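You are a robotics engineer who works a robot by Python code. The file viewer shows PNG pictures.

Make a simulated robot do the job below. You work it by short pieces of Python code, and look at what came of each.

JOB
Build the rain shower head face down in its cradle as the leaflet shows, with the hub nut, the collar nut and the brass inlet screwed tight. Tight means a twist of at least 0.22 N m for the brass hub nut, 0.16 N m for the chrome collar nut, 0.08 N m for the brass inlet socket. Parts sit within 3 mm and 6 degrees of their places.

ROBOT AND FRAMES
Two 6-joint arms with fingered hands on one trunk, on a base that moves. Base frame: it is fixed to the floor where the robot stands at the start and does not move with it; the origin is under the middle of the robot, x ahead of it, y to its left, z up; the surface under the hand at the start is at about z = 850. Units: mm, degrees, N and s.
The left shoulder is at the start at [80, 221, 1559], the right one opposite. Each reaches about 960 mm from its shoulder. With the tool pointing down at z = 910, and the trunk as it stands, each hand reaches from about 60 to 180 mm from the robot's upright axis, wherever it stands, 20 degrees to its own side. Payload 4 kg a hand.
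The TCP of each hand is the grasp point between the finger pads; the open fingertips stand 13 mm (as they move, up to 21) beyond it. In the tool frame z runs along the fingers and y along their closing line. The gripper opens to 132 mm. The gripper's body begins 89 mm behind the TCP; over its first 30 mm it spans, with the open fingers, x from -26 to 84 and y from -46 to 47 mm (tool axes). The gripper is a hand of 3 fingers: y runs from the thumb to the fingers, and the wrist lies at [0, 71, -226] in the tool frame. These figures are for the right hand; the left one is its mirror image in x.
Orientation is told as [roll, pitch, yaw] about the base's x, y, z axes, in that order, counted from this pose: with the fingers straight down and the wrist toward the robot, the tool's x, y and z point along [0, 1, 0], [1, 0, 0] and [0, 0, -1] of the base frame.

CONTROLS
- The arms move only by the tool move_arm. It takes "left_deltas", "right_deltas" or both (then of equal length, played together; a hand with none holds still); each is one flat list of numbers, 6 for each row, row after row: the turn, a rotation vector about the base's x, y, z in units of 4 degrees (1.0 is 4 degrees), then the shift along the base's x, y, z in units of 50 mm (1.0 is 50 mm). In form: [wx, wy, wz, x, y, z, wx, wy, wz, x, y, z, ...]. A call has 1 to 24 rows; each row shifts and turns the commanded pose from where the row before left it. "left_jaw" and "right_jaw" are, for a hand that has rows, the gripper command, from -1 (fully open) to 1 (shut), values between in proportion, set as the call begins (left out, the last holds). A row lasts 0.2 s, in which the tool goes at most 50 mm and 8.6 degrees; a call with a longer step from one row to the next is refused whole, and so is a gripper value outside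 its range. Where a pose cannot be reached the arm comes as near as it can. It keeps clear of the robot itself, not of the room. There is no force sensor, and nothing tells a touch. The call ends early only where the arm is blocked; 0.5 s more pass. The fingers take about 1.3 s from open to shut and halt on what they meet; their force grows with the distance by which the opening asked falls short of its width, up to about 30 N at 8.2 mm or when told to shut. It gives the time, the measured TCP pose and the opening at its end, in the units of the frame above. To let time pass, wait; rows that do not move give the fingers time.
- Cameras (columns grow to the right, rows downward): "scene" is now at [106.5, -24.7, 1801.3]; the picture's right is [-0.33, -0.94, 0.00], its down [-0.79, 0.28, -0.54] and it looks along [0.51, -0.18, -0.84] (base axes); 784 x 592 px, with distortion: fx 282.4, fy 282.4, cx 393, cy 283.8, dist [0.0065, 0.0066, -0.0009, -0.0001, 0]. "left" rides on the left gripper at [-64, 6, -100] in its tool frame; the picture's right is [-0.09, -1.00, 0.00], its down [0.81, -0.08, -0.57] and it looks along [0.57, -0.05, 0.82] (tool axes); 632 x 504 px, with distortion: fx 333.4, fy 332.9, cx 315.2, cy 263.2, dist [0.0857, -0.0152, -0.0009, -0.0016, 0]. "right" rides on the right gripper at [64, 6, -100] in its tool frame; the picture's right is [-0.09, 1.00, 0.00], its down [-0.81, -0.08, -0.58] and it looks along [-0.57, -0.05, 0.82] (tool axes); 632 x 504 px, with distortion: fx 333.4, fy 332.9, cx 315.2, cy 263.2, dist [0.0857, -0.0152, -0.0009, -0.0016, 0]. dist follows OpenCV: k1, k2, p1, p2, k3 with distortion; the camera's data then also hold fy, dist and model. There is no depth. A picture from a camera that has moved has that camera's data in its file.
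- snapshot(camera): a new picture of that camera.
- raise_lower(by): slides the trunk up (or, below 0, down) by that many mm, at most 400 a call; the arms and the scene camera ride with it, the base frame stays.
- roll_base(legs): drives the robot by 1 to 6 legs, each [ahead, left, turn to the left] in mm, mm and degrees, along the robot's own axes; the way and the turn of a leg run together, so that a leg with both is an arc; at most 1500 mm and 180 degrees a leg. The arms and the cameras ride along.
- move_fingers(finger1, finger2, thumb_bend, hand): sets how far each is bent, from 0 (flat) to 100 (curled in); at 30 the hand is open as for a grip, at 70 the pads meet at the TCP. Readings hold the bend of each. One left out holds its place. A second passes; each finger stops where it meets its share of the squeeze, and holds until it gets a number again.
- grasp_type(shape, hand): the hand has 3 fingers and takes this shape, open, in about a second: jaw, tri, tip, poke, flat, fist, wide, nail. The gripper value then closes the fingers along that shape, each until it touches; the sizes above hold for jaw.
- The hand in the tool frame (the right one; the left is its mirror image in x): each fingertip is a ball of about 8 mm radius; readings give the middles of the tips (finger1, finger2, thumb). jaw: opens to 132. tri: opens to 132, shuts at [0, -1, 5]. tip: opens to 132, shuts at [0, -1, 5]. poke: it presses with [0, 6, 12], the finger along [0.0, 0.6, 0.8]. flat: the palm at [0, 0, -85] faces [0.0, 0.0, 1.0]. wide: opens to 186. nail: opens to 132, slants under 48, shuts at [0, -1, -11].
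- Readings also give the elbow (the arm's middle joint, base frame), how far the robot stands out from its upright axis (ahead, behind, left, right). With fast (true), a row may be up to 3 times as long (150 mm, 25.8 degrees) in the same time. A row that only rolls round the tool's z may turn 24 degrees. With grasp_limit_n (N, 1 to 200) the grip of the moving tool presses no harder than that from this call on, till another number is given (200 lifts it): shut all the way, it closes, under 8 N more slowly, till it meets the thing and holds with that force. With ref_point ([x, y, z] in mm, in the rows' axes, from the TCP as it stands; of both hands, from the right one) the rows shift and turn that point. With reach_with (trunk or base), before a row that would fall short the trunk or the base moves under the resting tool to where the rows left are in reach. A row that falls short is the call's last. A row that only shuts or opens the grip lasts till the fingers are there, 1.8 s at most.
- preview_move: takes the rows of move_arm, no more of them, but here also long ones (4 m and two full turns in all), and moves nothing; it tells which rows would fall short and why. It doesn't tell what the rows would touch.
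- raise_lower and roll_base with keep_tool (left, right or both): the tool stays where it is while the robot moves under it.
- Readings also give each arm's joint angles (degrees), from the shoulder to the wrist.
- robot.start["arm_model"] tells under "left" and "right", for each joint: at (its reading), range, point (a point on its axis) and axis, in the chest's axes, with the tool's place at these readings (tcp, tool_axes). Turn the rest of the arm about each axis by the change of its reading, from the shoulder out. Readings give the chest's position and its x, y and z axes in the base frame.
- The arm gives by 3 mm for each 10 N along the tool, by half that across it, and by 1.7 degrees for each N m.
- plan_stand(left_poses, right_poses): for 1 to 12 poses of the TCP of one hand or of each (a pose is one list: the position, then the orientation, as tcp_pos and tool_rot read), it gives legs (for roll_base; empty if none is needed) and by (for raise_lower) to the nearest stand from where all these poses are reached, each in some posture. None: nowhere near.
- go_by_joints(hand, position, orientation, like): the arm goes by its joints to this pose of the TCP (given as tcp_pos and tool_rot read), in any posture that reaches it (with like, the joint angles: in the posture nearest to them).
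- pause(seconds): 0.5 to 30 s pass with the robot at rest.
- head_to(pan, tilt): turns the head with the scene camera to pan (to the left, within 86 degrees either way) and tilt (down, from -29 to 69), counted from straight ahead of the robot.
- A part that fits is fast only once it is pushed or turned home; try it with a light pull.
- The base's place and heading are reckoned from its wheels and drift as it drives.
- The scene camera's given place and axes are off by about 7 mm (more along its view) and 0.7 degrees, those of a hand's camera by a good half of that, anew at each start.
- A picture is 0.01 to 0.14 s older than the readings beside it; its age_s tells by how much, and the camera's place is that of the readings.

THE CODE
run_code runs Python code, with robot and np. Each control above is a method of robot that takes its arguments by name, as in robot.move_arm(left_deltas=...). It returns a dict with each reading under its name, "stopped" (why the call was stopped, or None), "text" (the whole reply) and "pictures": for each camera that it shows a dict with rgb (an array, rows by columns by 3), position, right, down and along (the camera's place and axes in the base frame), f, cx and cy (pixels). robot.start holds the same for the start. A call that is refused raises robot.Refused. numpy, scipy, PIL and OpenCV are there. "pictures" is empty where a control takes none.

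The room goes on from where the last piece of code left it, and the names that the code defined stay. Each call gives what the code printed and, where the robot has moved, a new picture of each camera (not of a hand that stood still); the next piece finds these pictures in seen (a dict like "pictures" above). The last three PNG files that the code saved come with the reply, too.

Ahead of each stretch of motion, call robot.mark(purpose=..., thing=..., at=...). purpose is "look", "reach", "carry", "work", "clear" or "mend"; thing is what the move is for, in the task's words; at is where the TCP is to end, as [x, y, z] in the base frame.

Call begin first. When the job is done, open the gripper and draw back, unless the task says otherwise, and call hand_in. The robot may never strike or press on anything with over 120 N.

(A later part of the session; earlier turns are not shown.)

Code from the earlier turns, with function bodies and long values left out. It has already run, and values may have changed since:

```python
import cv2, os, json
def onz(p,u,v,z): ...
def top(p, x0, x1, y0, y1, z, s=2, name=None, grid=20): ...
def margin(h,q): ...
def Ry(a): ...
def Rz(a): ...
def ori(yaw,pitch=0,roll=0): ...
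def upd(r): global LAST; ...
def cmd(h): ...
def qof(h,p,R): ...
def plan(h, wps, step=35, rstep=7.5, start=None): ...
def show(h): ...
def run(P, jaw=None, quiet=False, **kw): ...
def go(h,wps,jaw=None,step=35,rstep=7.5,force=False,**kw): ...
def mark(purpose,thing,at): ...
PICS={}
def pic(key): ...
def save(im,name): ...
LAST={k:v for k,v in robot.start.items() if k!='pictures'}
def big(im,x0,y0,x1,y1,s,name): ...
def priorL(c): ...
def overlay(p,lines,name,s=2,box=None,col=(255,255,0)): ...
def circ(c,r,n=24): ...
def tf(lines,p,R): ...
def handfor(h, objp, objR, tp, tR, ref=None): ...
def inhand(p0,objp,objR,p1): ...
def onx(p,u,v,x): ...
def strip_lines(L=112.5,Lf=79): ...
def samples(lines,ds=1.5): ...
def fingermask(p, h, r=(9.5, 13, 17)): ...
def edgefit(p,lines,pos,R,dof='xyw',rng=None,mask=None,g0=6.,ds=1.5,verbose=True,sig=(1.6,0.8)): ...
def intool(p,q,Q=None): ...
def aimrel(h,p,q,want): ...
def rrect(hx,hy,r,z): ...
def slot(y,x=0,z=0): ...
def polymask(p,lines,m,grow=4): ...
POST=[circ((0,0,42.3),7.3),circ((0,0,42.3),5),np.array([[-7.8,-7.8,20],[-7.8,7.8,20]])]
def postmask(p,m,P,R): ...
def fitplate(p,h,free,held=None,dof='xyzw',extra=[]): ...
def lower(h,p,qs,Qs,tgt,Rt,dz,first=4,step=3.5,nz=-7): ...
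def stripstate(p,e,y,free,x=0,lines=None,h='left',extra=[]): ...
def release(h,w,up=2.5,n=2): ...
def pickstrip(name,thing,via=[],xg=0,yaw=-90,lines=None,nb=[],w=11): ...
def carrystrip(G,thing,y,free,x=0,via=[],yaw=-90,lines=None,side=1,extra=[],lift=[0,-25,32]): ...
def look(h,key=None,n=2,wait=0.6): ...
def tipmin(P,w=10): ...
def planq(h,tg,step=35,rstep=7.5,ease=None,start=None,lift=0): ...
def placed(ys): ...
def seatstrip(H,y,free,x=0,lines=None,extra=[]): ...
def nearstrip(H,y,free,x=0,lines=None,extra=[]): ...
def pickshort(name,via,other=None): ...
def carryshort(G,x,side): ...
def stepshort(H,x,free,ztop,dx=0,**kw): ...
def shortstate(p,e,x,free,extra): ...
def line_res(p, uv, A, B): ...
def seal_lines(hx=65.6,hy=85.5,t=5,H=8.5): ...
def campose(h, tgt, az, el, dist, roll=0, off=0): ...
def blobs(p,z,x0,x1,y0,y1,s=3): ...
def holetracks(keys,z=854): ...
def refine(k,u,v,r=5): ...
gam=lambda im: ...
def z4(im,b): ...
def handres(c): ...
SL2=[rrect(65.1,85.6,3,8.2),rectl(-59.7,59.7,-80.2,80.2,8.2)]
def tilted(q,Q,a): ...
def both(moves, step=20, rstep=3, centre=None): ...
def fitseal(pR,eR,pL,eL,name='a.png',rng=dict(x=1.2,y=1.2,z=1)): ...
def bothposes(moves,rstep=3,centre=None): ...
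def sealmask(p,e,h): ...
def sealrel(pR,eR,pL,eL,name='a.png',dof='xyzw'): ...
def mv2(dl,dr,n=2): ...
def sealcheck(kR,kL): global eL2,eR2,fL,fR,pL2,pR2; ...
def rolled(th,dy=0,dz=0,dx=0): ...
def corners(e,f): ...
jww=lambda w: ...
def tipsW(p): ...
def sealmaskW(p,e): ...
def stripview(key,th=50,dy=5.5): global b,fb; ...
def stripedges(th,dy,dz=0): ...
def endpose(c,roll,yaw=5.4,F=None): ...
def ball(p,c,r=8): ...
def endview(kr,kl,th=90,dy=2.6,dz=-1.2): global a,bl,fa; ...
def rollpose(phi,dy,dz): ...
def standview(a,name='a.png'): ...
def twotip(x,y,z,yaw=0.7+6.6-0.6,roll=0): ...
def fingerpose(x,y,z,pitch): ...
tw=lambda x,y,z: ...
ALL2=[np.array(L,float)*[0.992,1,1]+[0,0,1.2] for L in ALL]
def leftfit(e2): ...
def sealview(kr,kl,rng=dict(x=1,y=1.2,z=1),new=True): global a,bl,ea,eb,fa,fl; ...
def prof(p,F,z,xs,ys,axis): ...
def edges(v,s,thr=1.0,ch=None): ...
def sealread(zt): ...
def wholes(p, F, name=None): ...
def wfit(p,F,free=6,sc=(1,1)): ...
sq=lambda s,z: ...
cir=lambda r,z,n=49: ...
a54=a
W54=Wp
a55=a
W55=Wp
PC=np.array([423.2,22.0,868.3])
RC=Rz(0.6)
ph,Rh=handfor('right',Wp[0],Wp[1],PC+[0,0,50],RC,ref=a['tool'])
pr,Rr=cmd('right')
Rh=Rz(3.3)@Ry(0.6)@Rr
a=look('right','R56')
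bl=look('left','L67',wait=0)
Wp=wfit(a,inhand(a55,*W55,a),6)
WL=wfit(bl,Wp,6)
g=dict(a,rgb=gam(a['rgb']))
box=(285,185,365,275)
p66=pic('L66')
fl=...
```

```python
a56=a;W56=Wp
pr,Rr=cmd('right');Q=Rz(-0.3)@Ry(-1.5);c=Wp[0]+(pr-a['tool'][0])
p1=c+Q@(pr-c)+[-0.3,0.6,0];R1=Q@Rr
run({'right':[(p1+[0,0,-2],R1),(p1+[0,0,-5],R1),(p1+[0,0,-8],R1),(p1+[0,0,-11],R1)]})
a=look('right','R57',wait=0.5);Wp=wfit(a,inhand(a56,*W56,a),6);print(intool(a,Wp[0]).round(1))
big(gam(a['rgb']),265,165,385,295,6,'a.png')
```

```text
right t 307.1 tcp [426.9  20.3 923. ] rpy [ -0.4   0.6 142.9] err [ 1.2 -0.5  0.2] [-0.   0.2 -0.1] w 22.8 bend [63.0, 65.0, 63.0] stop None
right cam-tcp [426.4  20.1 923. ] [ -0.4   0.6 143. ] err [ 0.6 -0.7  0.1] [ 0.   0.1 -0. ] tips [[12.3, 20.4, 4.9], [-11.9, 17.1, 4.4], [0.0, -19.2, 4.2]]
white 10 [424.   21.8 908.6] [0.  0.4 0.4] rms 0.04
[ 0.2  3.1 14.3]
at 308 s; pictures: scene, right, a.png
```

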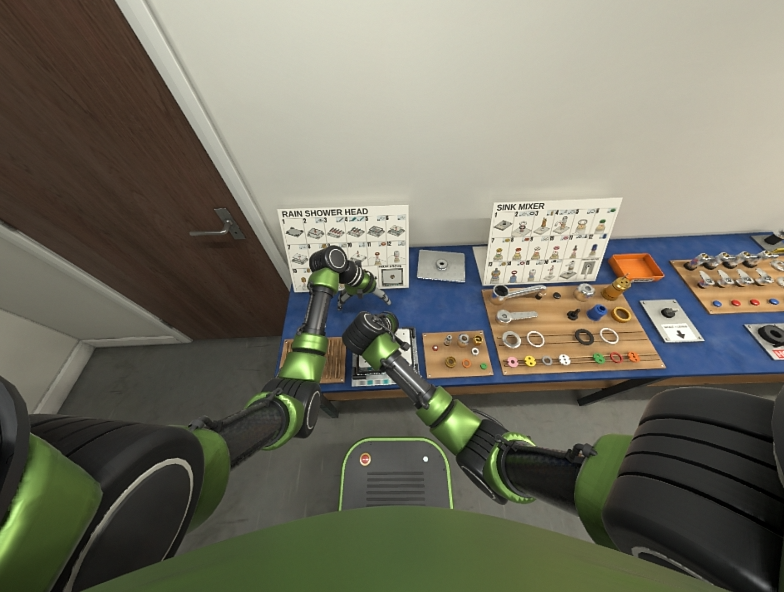

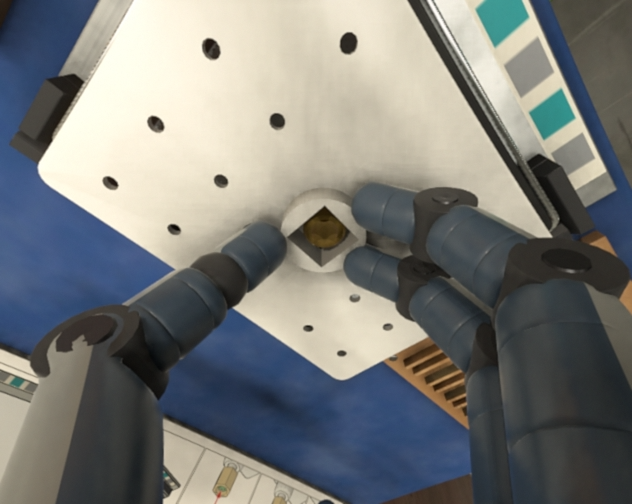

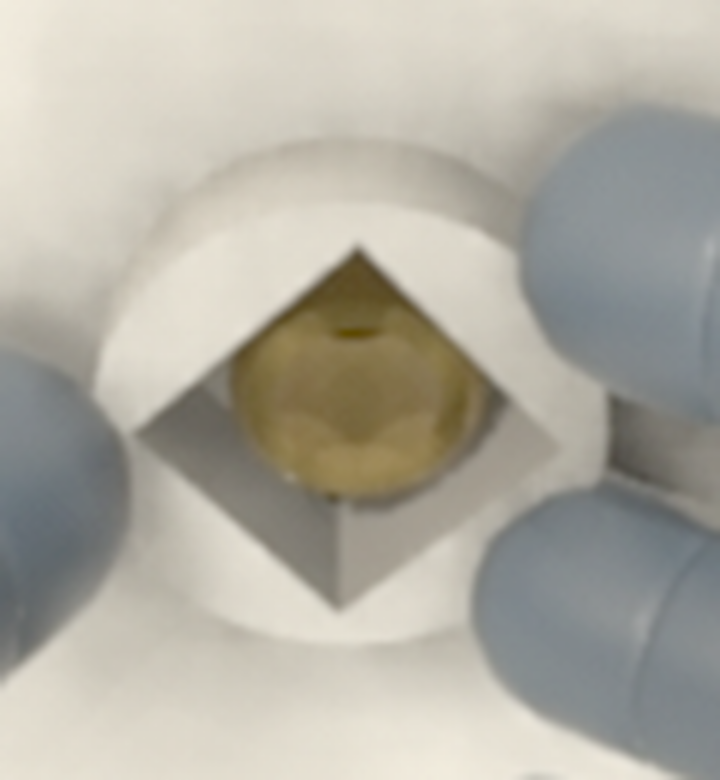

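```python
a57=a;W57=Wp
pr,Rr=cmd('right')
go('right',[(pr+[-0.3,0.2,-14],Rr,5,7),(pr+[-0.3,0.2,-23],Rr,3,7)])
a=look('right','R58',wait=0.5);Wp=wfit(a,inhand(a57,*W57,a),6);print(intool(a,Wp[0]).round(1))
bl=look('left','L68',wait=0);WL=wfit(bl,Wp,6);print(fl[1].T@(WL[0]-fl[0]))
big(gam(bl['rgb']),235,265,520,450,4.5,'b.png')
```

```text
right t 309.1 tcp [426.4  20.5 901.4] rpy [ -0.4   0.6 142.9] err [ 0.9 -0.4  1.6] [-0.   0.2 -0.1] w 22.8 bend [63.0, 65.0, 63.0] stop None
right cam-tcp [427.3  20.2 900.1] [ -0.5   0.7 143. ] err [ 1.9 -0.8  0.3] [ 0.   0.1 -0. ] tips [[12.3, 20.4, 4.9], [-11.9, 17.1, 4.4], [0.0, -19.2, 4.2]]
white 10 [424.8  21.9 886.1] [-0.1  0.7  0.4] rms 0.3
[ 0.2  3.2 14. ]
left cam-tcp [562.4  87.5 935.8] [ 0.  -0.  91.9] err [-2.6 -0.5  5.8] [ 0.   0.  -0.1] tips [[-12.5, 78.0, 2.9], [11.9, 77.4, 3.1], [-0.4, -78.2, 2.1]]
white 8 [424.2  22.6 884. ] [-0.1  0.4  1.3] rms 0.28
[ 0.86571235 -0.31996635 16.28499063]
at 310 s; pictures: scene, right, b.png
```

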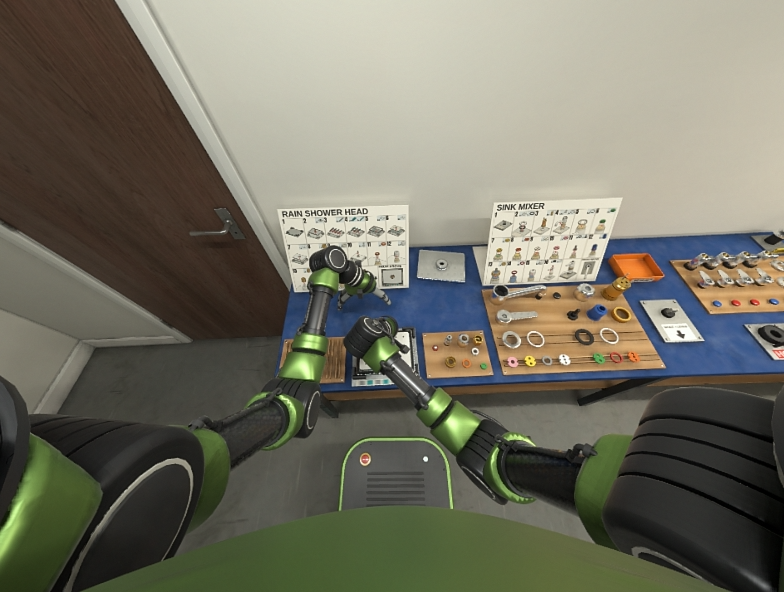

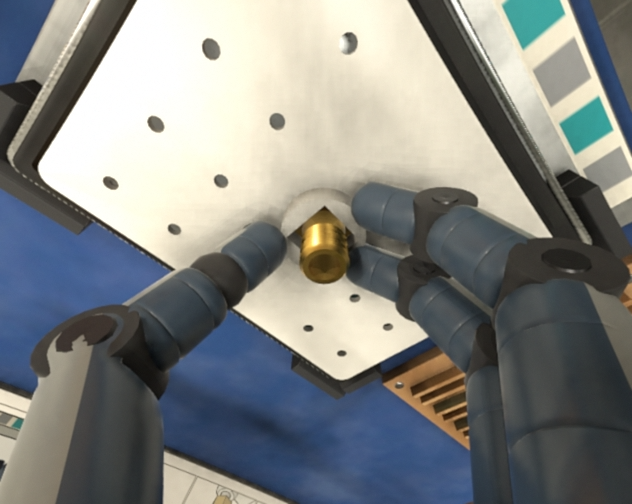

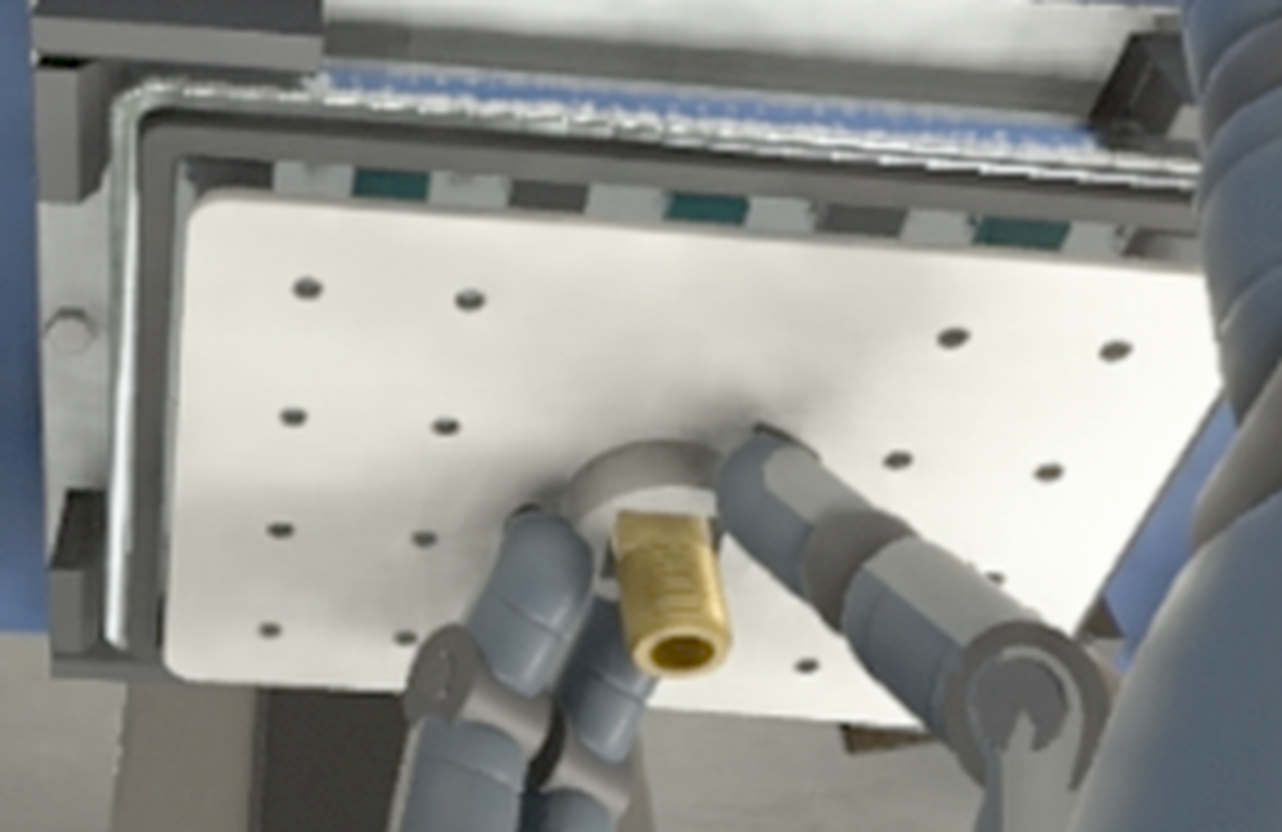

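```python
a58=a;W58=Wp
pr,Rr=cmd('right')
run({'right':[(pr+[0,0,-2],Rr),(pr+[0,0,-4.2],Rr)]})
a=look('right','R59',wait=0.5);Wp=wfit(a,inhand(a58,*W58,a),6);print(intool(a,Wp[0]).round(1))
bl=look('left','L69',wait=0);WL=wfit(bl,WL,6);print(fl[1].T@(WL[0]-fl[0]))
```

```text
right t 310.5 tcp [427.5  20.8 898.3] rpy [ -0.5   0.6 142.9] err [ 2.  -0.1  2.7] [ 0.1  0.1 -0.1] w 22.9 bend [63.0, 65.0, 63.0] stop None
right cam-tcp [427.5  19.9 897.9] [ -0.4   0.5 142.9] err [ 2.  -1.1  2.3] [ 0.1  0.2 -0.1] tips [[12.3, 20.4, 4.9], [-11.9, 17.1, 4.4], [0.5, -18.5, 2.8]]
white 10 [424.7  21.9 885. ] [-0.1  0.2  0.4] rms 0.31
[ 0.2  3.6 12.9]
left cam-tcp [562.3  87.5 935.9] [-0.  -0.  91.9] err [-2.7 -0.5  5.9] [ 0.  -0.  -0.1] tips [[-12.5, 78.0, 2.9], [11.9, 77.4, 3.1], [-0.4, -78.2, 2.1]]
white 8 [424.2  22.4 883.2] [-0.1 -0.3  1.4] rms 0.46
[ 0.88180294 -0.47702824 15.43139778]
at 311 s; pictures: scene
```

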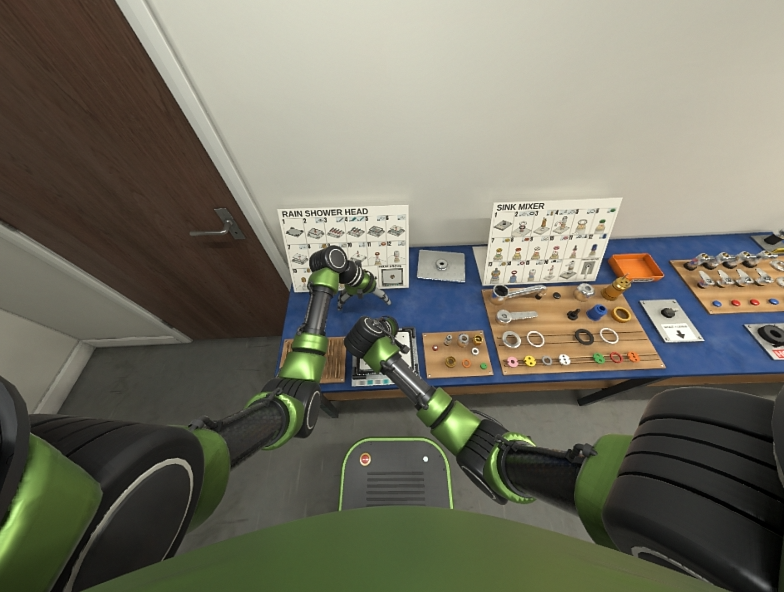

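```python
pr,Rr=cmd('right')
mark('clear','white plate',pr+[0,0,55])
run({'right':[(pr+[0,0,2],Rr),(pr+[0,0,3.5],Rr)]},{'right':jww(44)},quiet=True)
go('right',[(pr+[0,0,15],Rr,12,7),(pr+[0,0,45],Rr,16,7)],jaw=jww(75))
a=look('right','R60',wait=0.5);Wp=wfit(a,Wp,6)
bl=look('left','L70',wait=0);WL=wfit(bl,WL,6);print(fl[1].T@(WL[0]-fl[0]))
big(gam(a['rgb']),250,140,390,300,5,'a.png')
ch0=list(LAST['chest position']);print(ch0)
for dz in (0,-50,-80,-115,-140):
    LAST['chest position']=[ch0[0],ch0[1],ch0[2]+dz]
    out=[]
    for h,p,R in (('right',[768,-208,872],ori(135)),('right',[768,-208,872],ori(145)),('right',[768,-208,872],ori(155)),('right',[768,-208,935],ori(145)),('right',[425,20,945],ori(153)),('right',[425,20,900],ori(153)),('left',)+cmd('left')):
        q=qof(h,np.array(p,float),R);out.append(None if q is None else (round(margin(h,q)),int(q[2])))
    print(dz,out)
LAST['chest position']=ch0
```

```text
right t 313.1 tcp [426.1  20.7 942.2] rpy [ -0.4   0.6 143. ] err [ 0.7 -0.2  1.6] [-0.   0.2  0. ] w 73.5 bend [47.0, 47.0, 48.0] stop None
right cam-tcp [426.4  20.2 940.7] [ -0.4   0.7 142.9] err [ 0.9 -0.7  0.1] [-0.   0.1 -0.1] tips [[11.2, 45.4, 5.3], [-11.5, 44.9, 5.2], [-0.3, -46.4, 4.3]]
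white 12 [423.8  21.7 884. ] [-0.2 -0.1  0.5] rms 0.44
left cam-tcp [562.4  87.5 935.9] [-0.  -0.  91.9] err [-2.6 -0.5  5.9] [ 0.   0.  -0.1] tips [[-12.5, 78.0, 2.9], [11.9, 77.4, 3.1], [-0.4, -78.2, 2.1]]
white 14 [424.2  22.3 883.7] [0.1 0.2 1.2] rms 0.12
[ 0.8752941  -0.56612816 15.96713834]
[414.1, 222.4, 1494.9]
0 [None, None, None, (17, 18), (26, 101), (32, 94), (25, 82)]
-50 [None, None, (17, 18), (39, 41), (20, 108), (25, 102), (18, 90)]
-80 [(17, 18), (28, 30), (32, 35), (38, 47), (16, 111), (21, 106), (15, 93)]
-115 [(34, 36), (40, 41), (28, 45), (35, 53), (11, 115), (17, 110), (11, 97)]
-140 [(41, 42), (38, 47), (26, 50), (33, 57), (8, 117), (14, 113), (8, 99)]
at 314 s; pictures: scene, right, a.png
```

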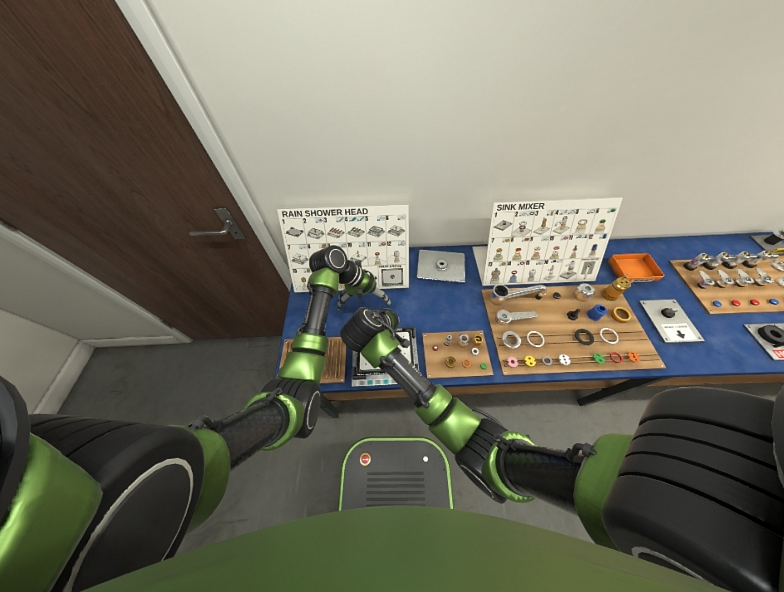

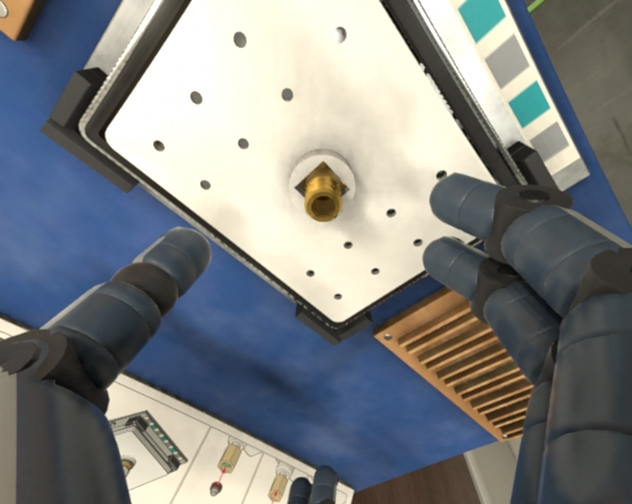

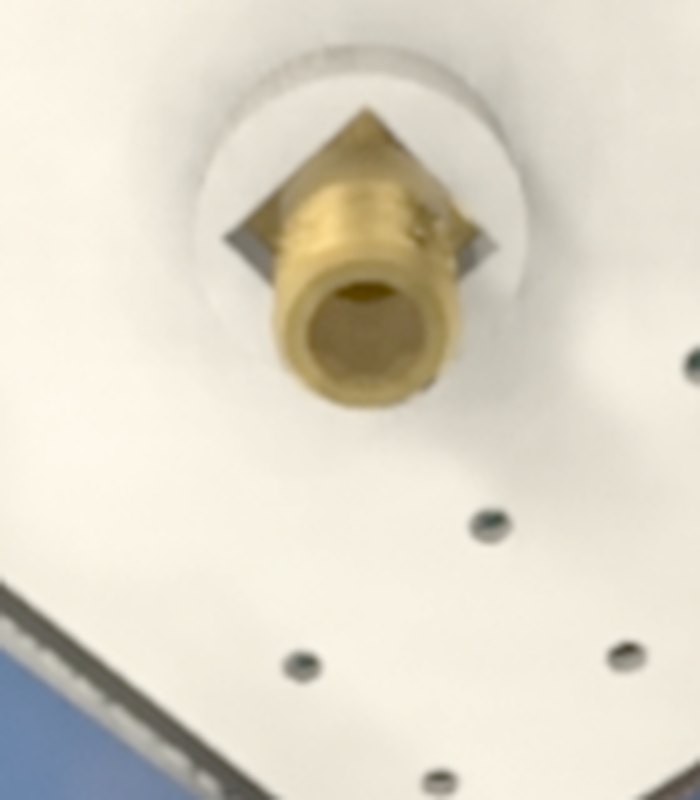

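```python
mark('reach','silver back cover',[768,-208,875])
upd(robot.raise_lower(by=-90,keep_tool='both'));show('left');show('right');print(LAST['chest position'])
tg=(np.array([762,-212,940.]),ori(145,0))
pr,Rr=cmd('right')
P=plan('right',[(np.array([470,-90,955.]),ori(143),40,7),(np.array([620,-195,955.]),ori(144),42,7),(tg[0]+[-25,0,5],tg[1],42,7),(tg[0],tg[1],25,7)])
run({'right':P},{'right':jww(120)})
a=look('right','R61')
big(a['rgb'],0,0,632,504,2,'a.png')
top(a,670,860,-315,-95,860,s=4.5,name='b.png')
```

```text
left t 315.5 tcp [561.1  86.4 937.5] rpy [-0.  -0.1 91.8] err [-3.9 -1.6  7.5] [ 0.1  0.  -0.2] w 141.1 bend [27.0, 27.0, 31.0] stop None
right t 315.5 tcp [426.1  21.  942.7] rpy [ -0.5   0.6 142.9] err [0.6 0.  2.1] [ 0.1  0.1 -0.1] w 73.6 bend [47.0, 47.0, 48.0] stop None
[412.2, 222.2, 1404.5]
right t 318.8 tcp [ 762.9 -211.2  941.7] rpy [  0.2  -0.4 144.9] err [0.9 0.8 1.7] [ 0.1  0.4 -0.1] w 118.9 bend [34.0, 34.0, 34.0] stop None
right cam-tcp [ 764.2 -213.1  941. ] [ 1.000e-01 -2.000e-01  1.449e+02] err [ 2.2 -1.1  1. ] [ 0.1  0.3 -0.1] tips [[12.3, 68.1, 5.1], [-11.7, 67.6, 5.0], [0.3, -69.2, 4.5]]
at 319 s; pictures: scene, right, a.png, b.png
```

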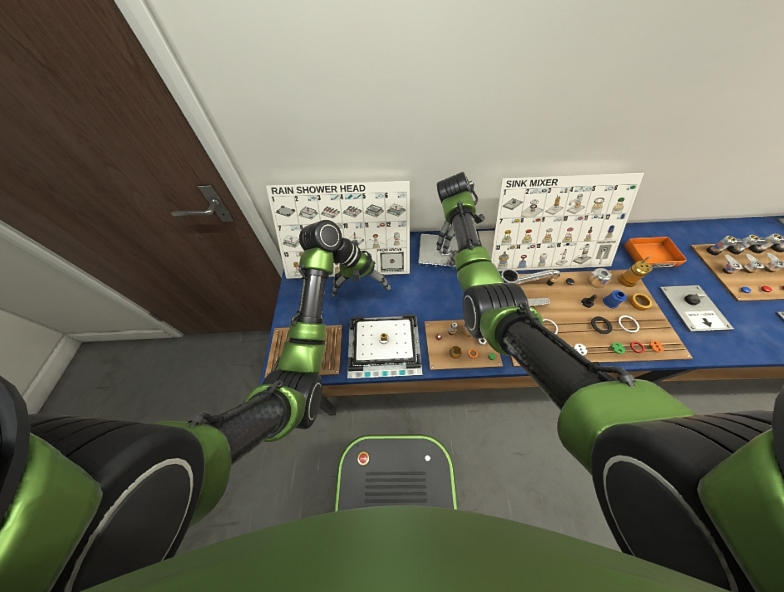

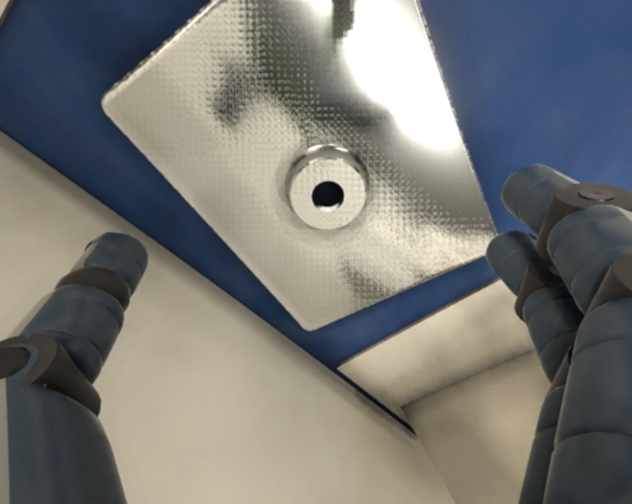

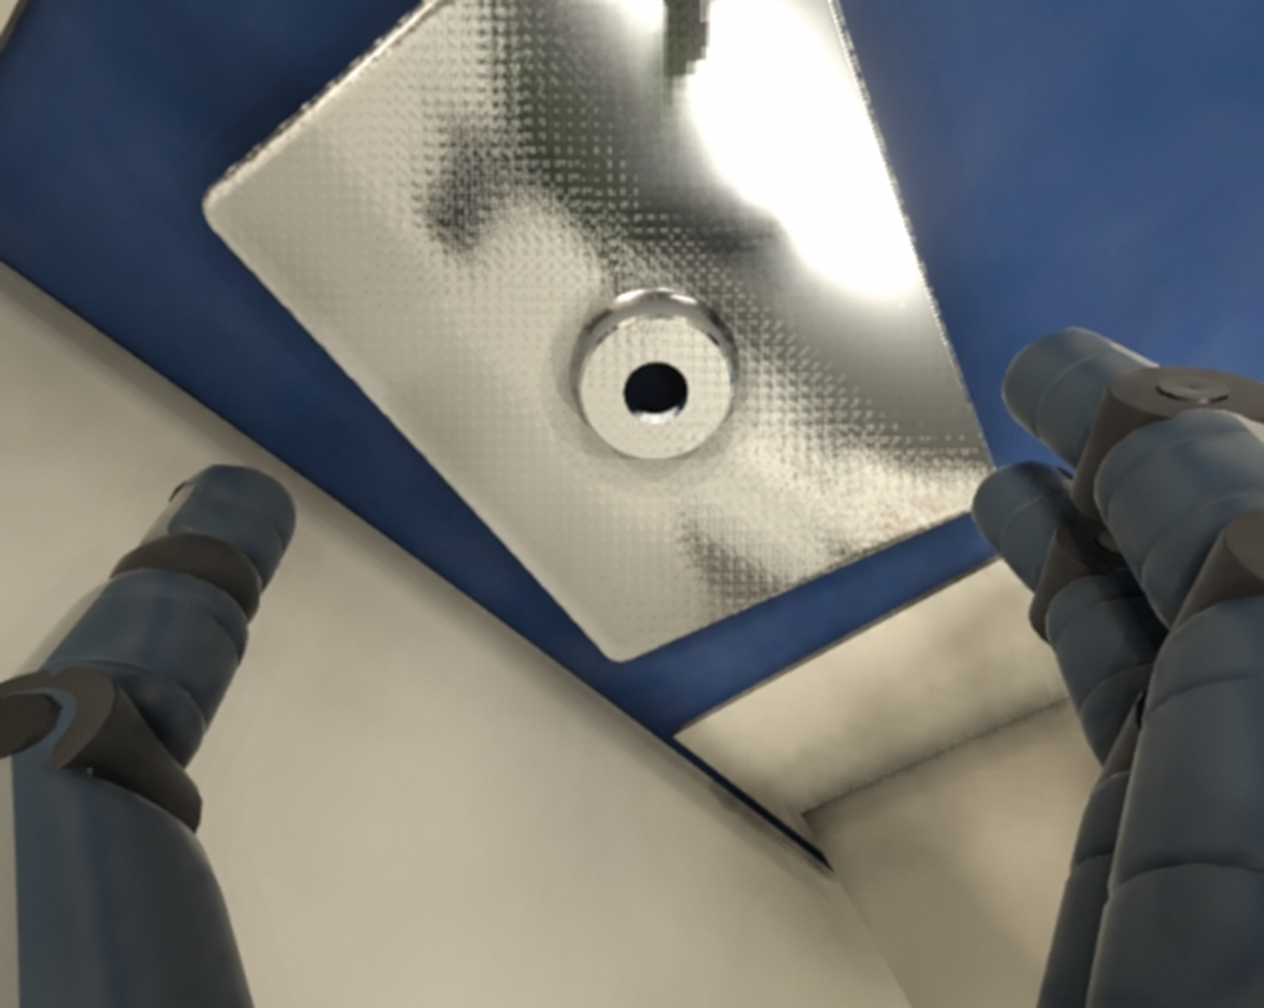

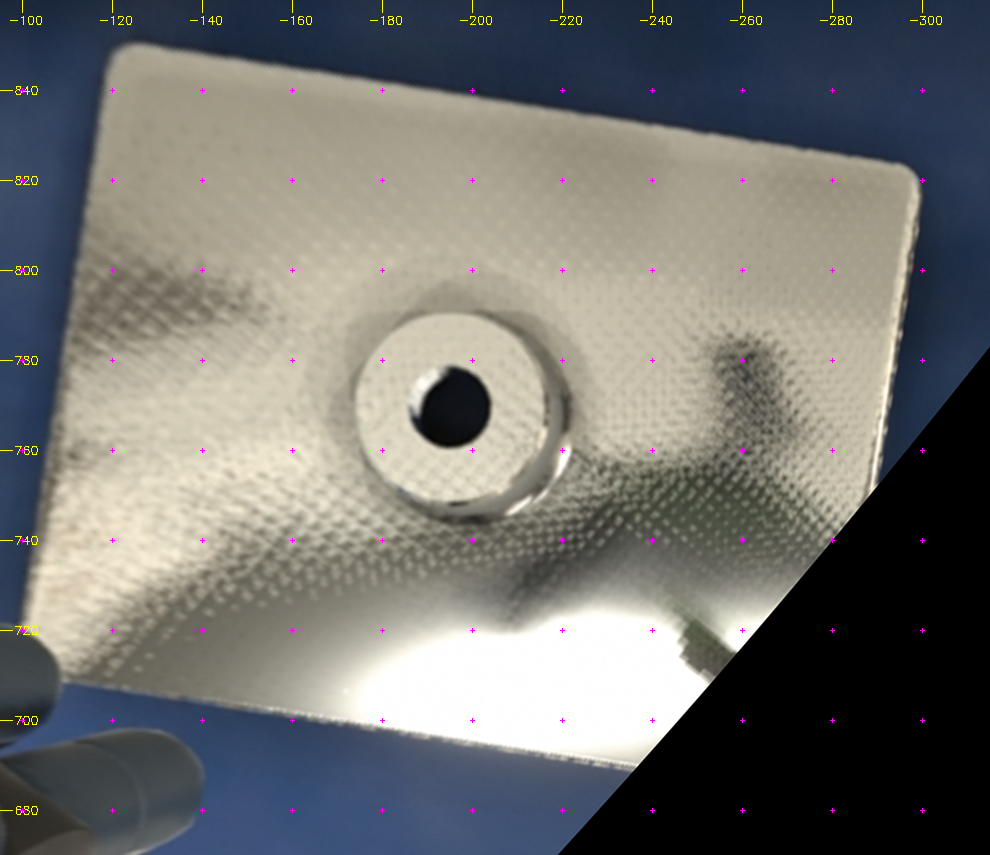

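```python
p=look('right','R62',n=3)
print(p['tool'][0],np.round(p['tool'][1],3),p['position'],p['tips'])
print(cmd('right'))
save(cv2.resize(p['rgb'],None,fx=2,fy=2,interpolation=cv2.INTER_CUBIC),'a.png')
top(p,660,880,-320,-80,866,s=4,name='b.png')
s=robot.snapshot(camera='scene')
sc=s['pictures']['scene']
save(cv2.resize(sc['rgb'],None,fx=1.6,fy=1.6,interpolation=cv2.INTER_CUBIC),'c.png')
```

```text
right cam-tcp [ 764.  -213.1  941. ] [ 1.000e-01 -3.000e-01  1.449e+02] err [ 2.  -1.1  1. ] [ 0.1  0.3 -0.1] tips [[12.3, 68.1, 5.1], [-11.7, 67.6, 5.0], [0.3, -69.2, 4.5]]
[ 764.00126287 -213.11359389  940.95987621] [[-0.575 -0.818 -0.005]
 [-0.818  0.575  0.001]
 [ 0.002  0.004 -1.   ]] [ 724.95403915 -258.80357516 1036.42930247] [[12.3, 68.1, 5.1], [-11.7, 67.6, 5.0], [0.3, -69.2, 4.5]]
(array([ 762., -212.,  940.]), array([[-0.57357644, -0.81915204,  0.        ],
       [-0.81915204,  0.57357644,  0.        ],
       [ 0.        ,  0.        , -1.        ]]))
at 320 s; pictures: scene, a.png, b.png, c.png
```

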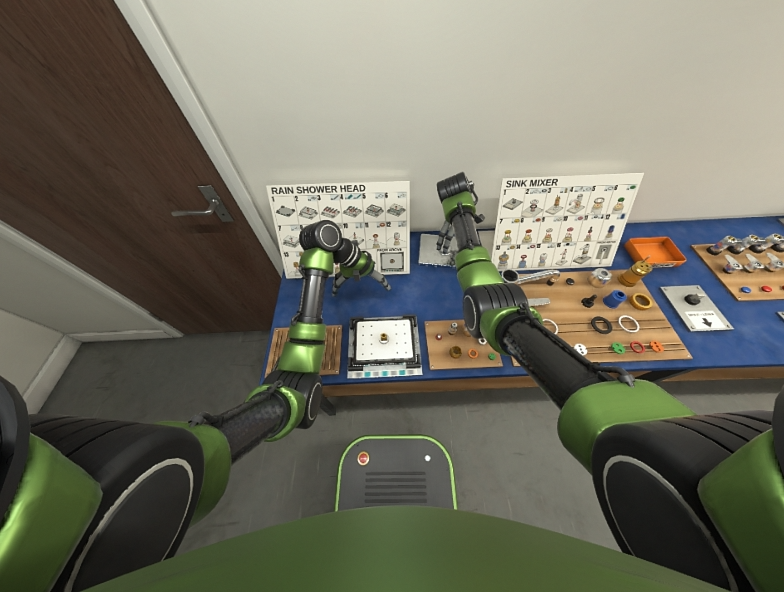

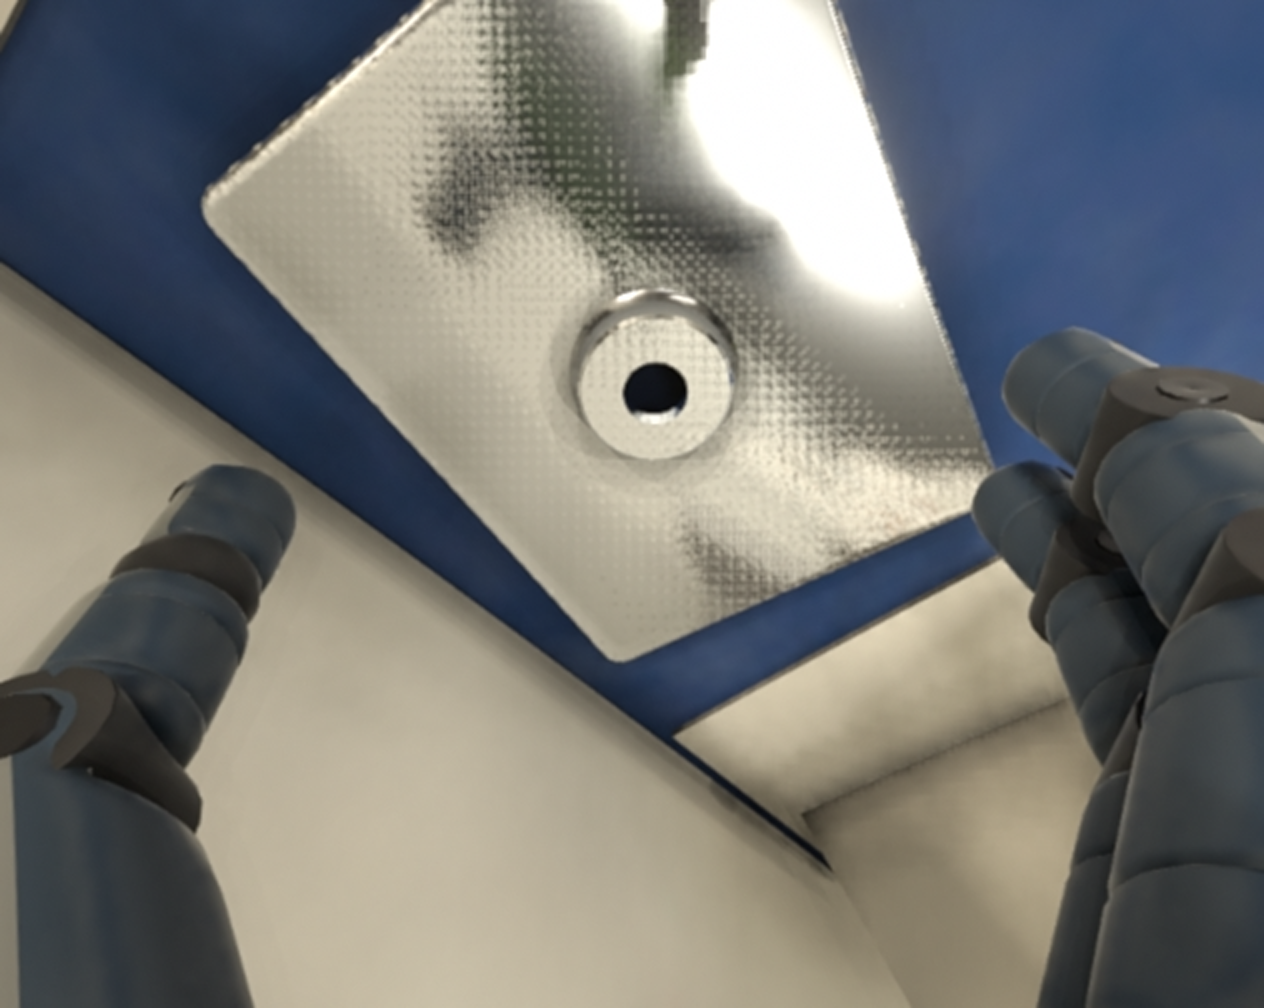

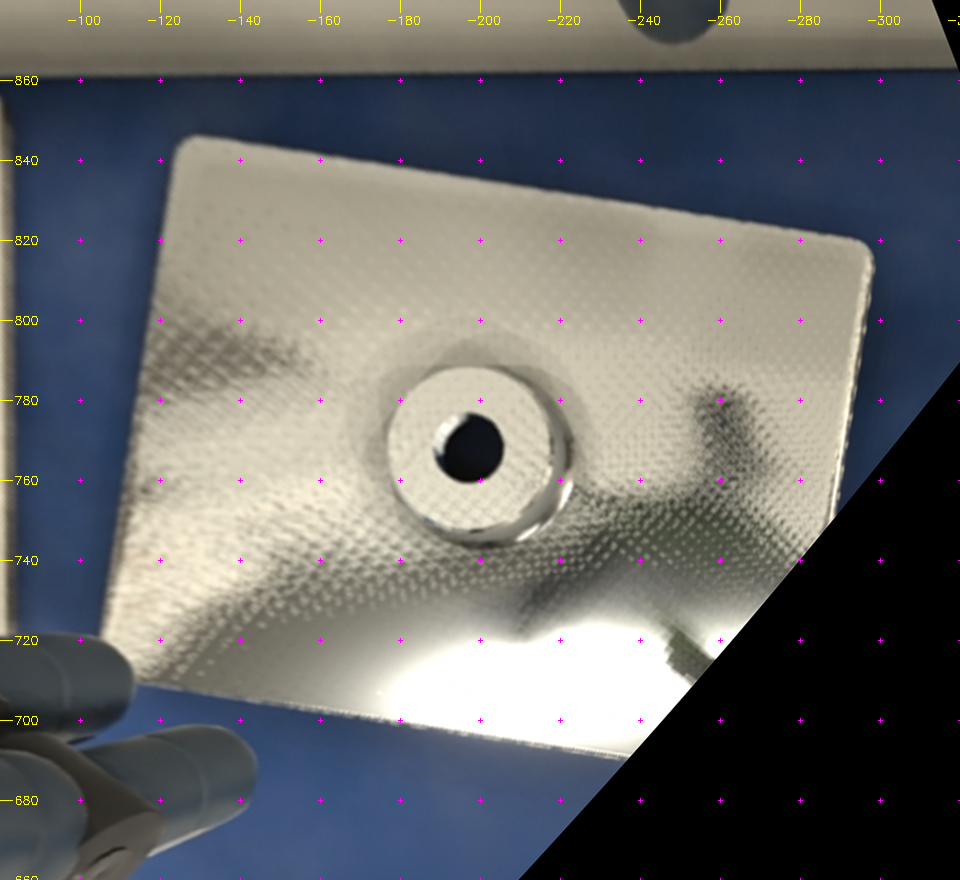

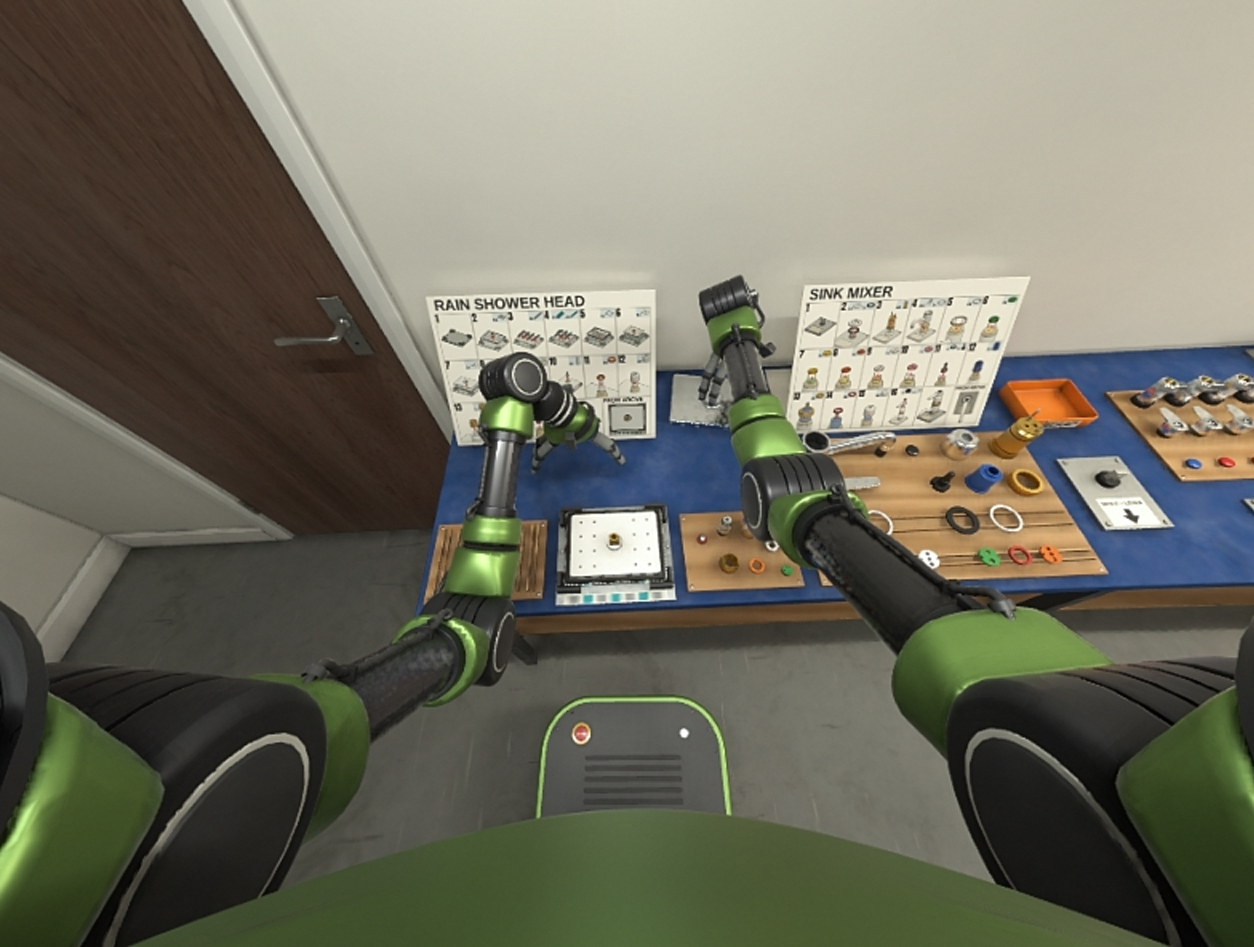

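```python
for k in ['R60','R61','R62']:
    print(k,pic(k)['position'],pic(k)['tool'][0])
print([k for k in PICS])
p=pic('R60')
save(cv2.resize(p['rgb'],None,fx=2,fy=2,interpolation=cv2.INTER_CUBIC),'a.png')
big(pic('R62')['rgb'],270,130,390,245,8,'b.png')
```

```text
R60 [ 384.06950295  -23.8399435  1035.5639719 ] [426.40813075  20.24193085 940.74361348]
R61 [ 725.09627608 -258.79995247 1036.42982214] [ 764.16127915 -213.10660698  940.96927987]
R62 [ 724.95403915 -258.80357516 1036.42930247] [ 764.00126287 -213.11359389  940.95987621]
['S0', 'R0', 'S1', 'R1', 'L1', 'L2', 'R2', 'S2', 'L3', 'S3', 'L4', 'L5', 'L6', 'L7', 'L7b', 'S7', 'L7c', 'L8', 'L9', 'L9b', 'S9', 'L10', 'L11', 'S11', 'L12', 'L13', 'L14', 'L15', 'L16', 'L17', 'LpreG3', 'LgripG3', 'Lhov', 'Lseat', 'LpreG2', 'LgripG2', 'LpreG1', 'LgripG1', 'LpreT2', 'LgripT2', 'Lg2', 'LpreT1', 'LgripT1', 'Lnear', 'LpreSF', 'LgripSF', 'LpreSN', 'LgripSN', 'L20', 'L21', 'L22', 'L23', 'L24', 'L25', 'L26', 'S26', 'R3', 'R4', 'L27', 'R5', 'R6', 'L28', 'R7', 'L29', 'R8', 'L30', 'R9', 'L31', 'R10', 'L32', 'R11', 'L33', 'R12', 'L34', 'tmp', 'tmpl', 'R13', 'L35', 'R14', 'L36', 'R15', 'L37', 'R16', 'L38', 'R17', 'L39', 'R18', 'L40', 'R19', 'R20', 'R21', 'L41', 'R22', 'L42', 'L43', 'L44', 'R23', 'R24', 'L45', 'R25', 'L46', 'R26', 'L47', 'R27', 'L48', 'R28', 'L49', 'R29', 'L50', 'R30', 'R31', 'L51', 'R32', 'L52', 'R33', 'L53', 'R34', 'L54', 'R35', 'L55', 'R36', 'L56', 'R37', 'R38', 'R39', 'R40', 'L57', 'R41', 'L58', 'R42', 'L59', 'R43', 'R44', 'L60', 'R45', 'L61', 'R46', 'L62', 'R47', 'L63', 'R48', 'L64', 'R49', 'L65', 'R50', 'L66', 'R51', 'R52', 'R53', 'R54', 'R55', 'R56', 'L67', 'R57', 'R58', 'L68', 'R59', 'L69', 'R60', 'L70', 'R61', 'R62']
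at 320 s; pictures: a.png, b.png
```

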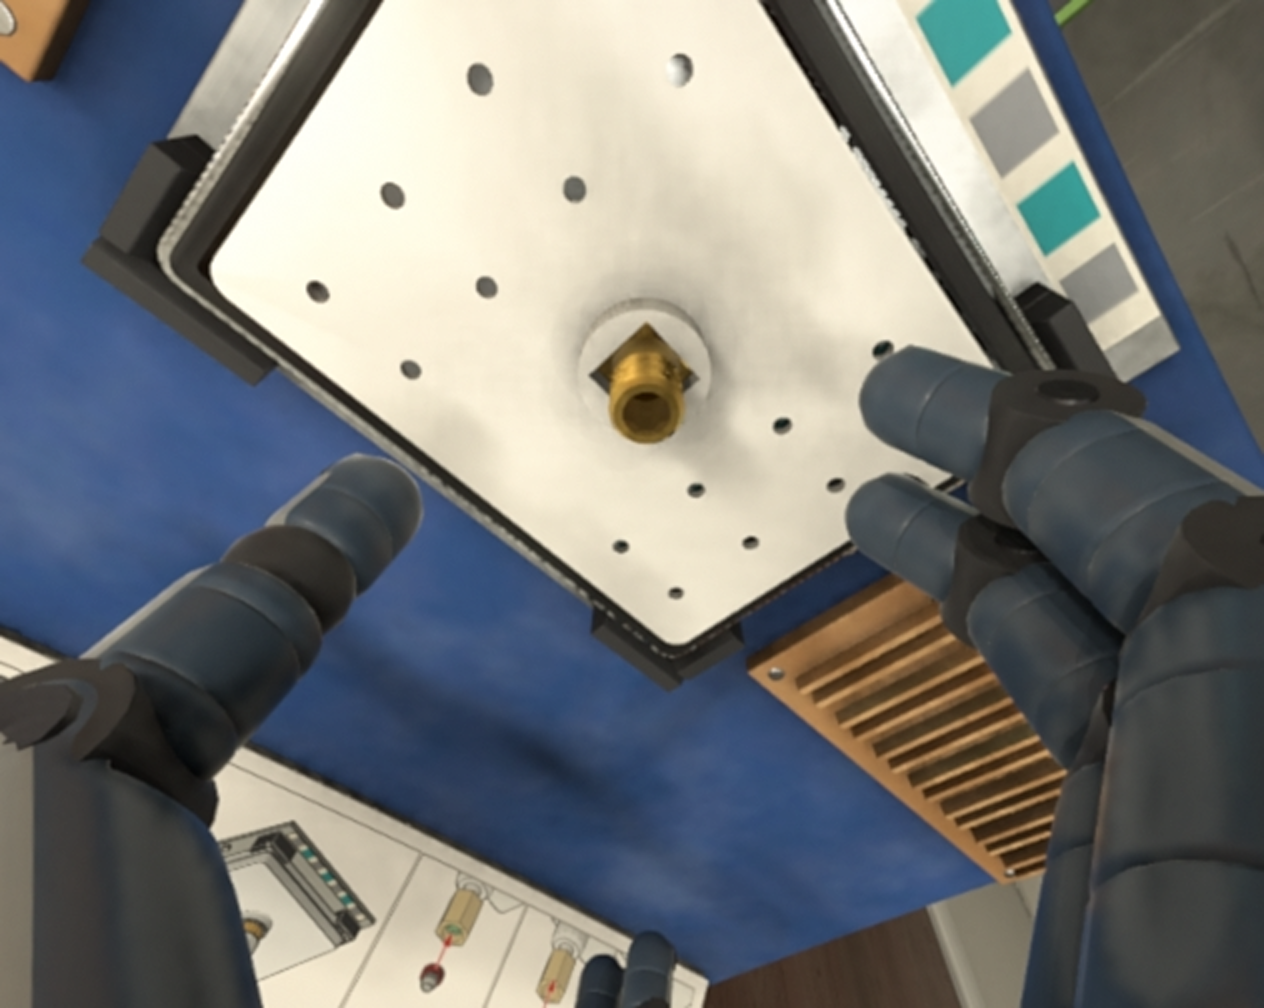

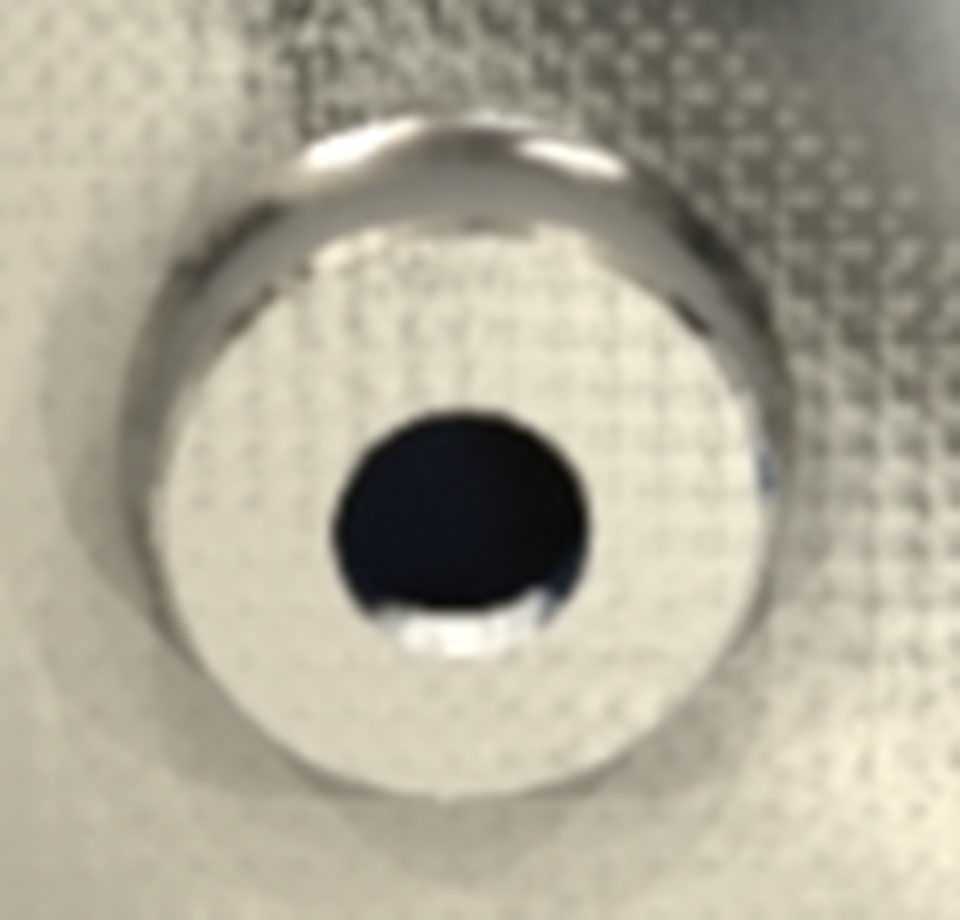

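```python
p=pic('R62')
def px8(u,v): return (270+(u+.5)/8-.5,130+(v+.5)/8-.5)
hole=[(333,530),(592,528),(465,409),(462,658),(370,440),(555,440)]
topc=[(157,520),(768,510),(445,797),(470,225),(250,728),(680,715),(260,305),(690,315)]
base=[(120,440),(795,420),(470,113),(200,245),(710,225)]
def cfit(P):
    P=np.array(P)[:,:2];A=np.c_[2*P,np.ones(len(P))];s=np.linalg.lstsq(A,(P**2).sum(1),rcond=None)[0];r=np.sqrt(s[2]+s[0]**2+s[1]**2)
    return np.round(s[:2],1),round(2*r,1),np.round(np.linalg.norm(P-s[:2],axis=1)-r,1)
for z in [858,862,866,870,874]:
    print(z,[cfit([onz(p,*px8(*q),z) for q in L])[:2] for L in (hole,topc,base)])
# outline
im=top(p,660,880,-320,-80,862,s=4,name='a.png')
import inspect
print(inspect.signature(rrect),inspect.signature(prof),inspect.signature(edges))
big(p['rgb'],80,0,280,160,6,'b.png')
big(p['rgb'],380,0,530,160,6,'c.png')
```

```text
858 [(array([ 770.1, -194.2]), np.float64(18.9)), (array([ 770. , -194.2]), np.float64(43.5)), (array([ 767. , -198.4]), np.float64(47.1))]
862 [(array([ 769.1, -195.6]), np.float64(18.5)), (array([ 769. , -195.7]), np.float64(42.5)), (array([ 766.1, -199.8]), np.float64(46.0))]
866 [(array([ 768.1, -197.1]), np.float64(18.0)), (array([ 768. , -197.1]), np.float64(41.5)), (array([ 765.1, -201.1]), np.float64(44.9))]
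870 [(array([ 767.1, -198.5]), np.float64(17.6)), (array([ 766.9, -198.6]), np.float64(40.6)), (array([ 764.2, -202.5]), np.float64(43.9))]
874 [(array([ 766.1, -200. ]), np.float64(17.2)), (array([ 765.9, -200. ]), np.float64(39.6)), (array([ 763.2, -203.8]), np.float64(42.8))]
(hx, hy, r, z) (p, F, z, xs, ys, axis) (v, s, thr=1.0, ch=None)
at 320 s; pictures: a.png, b.png, c.png
```

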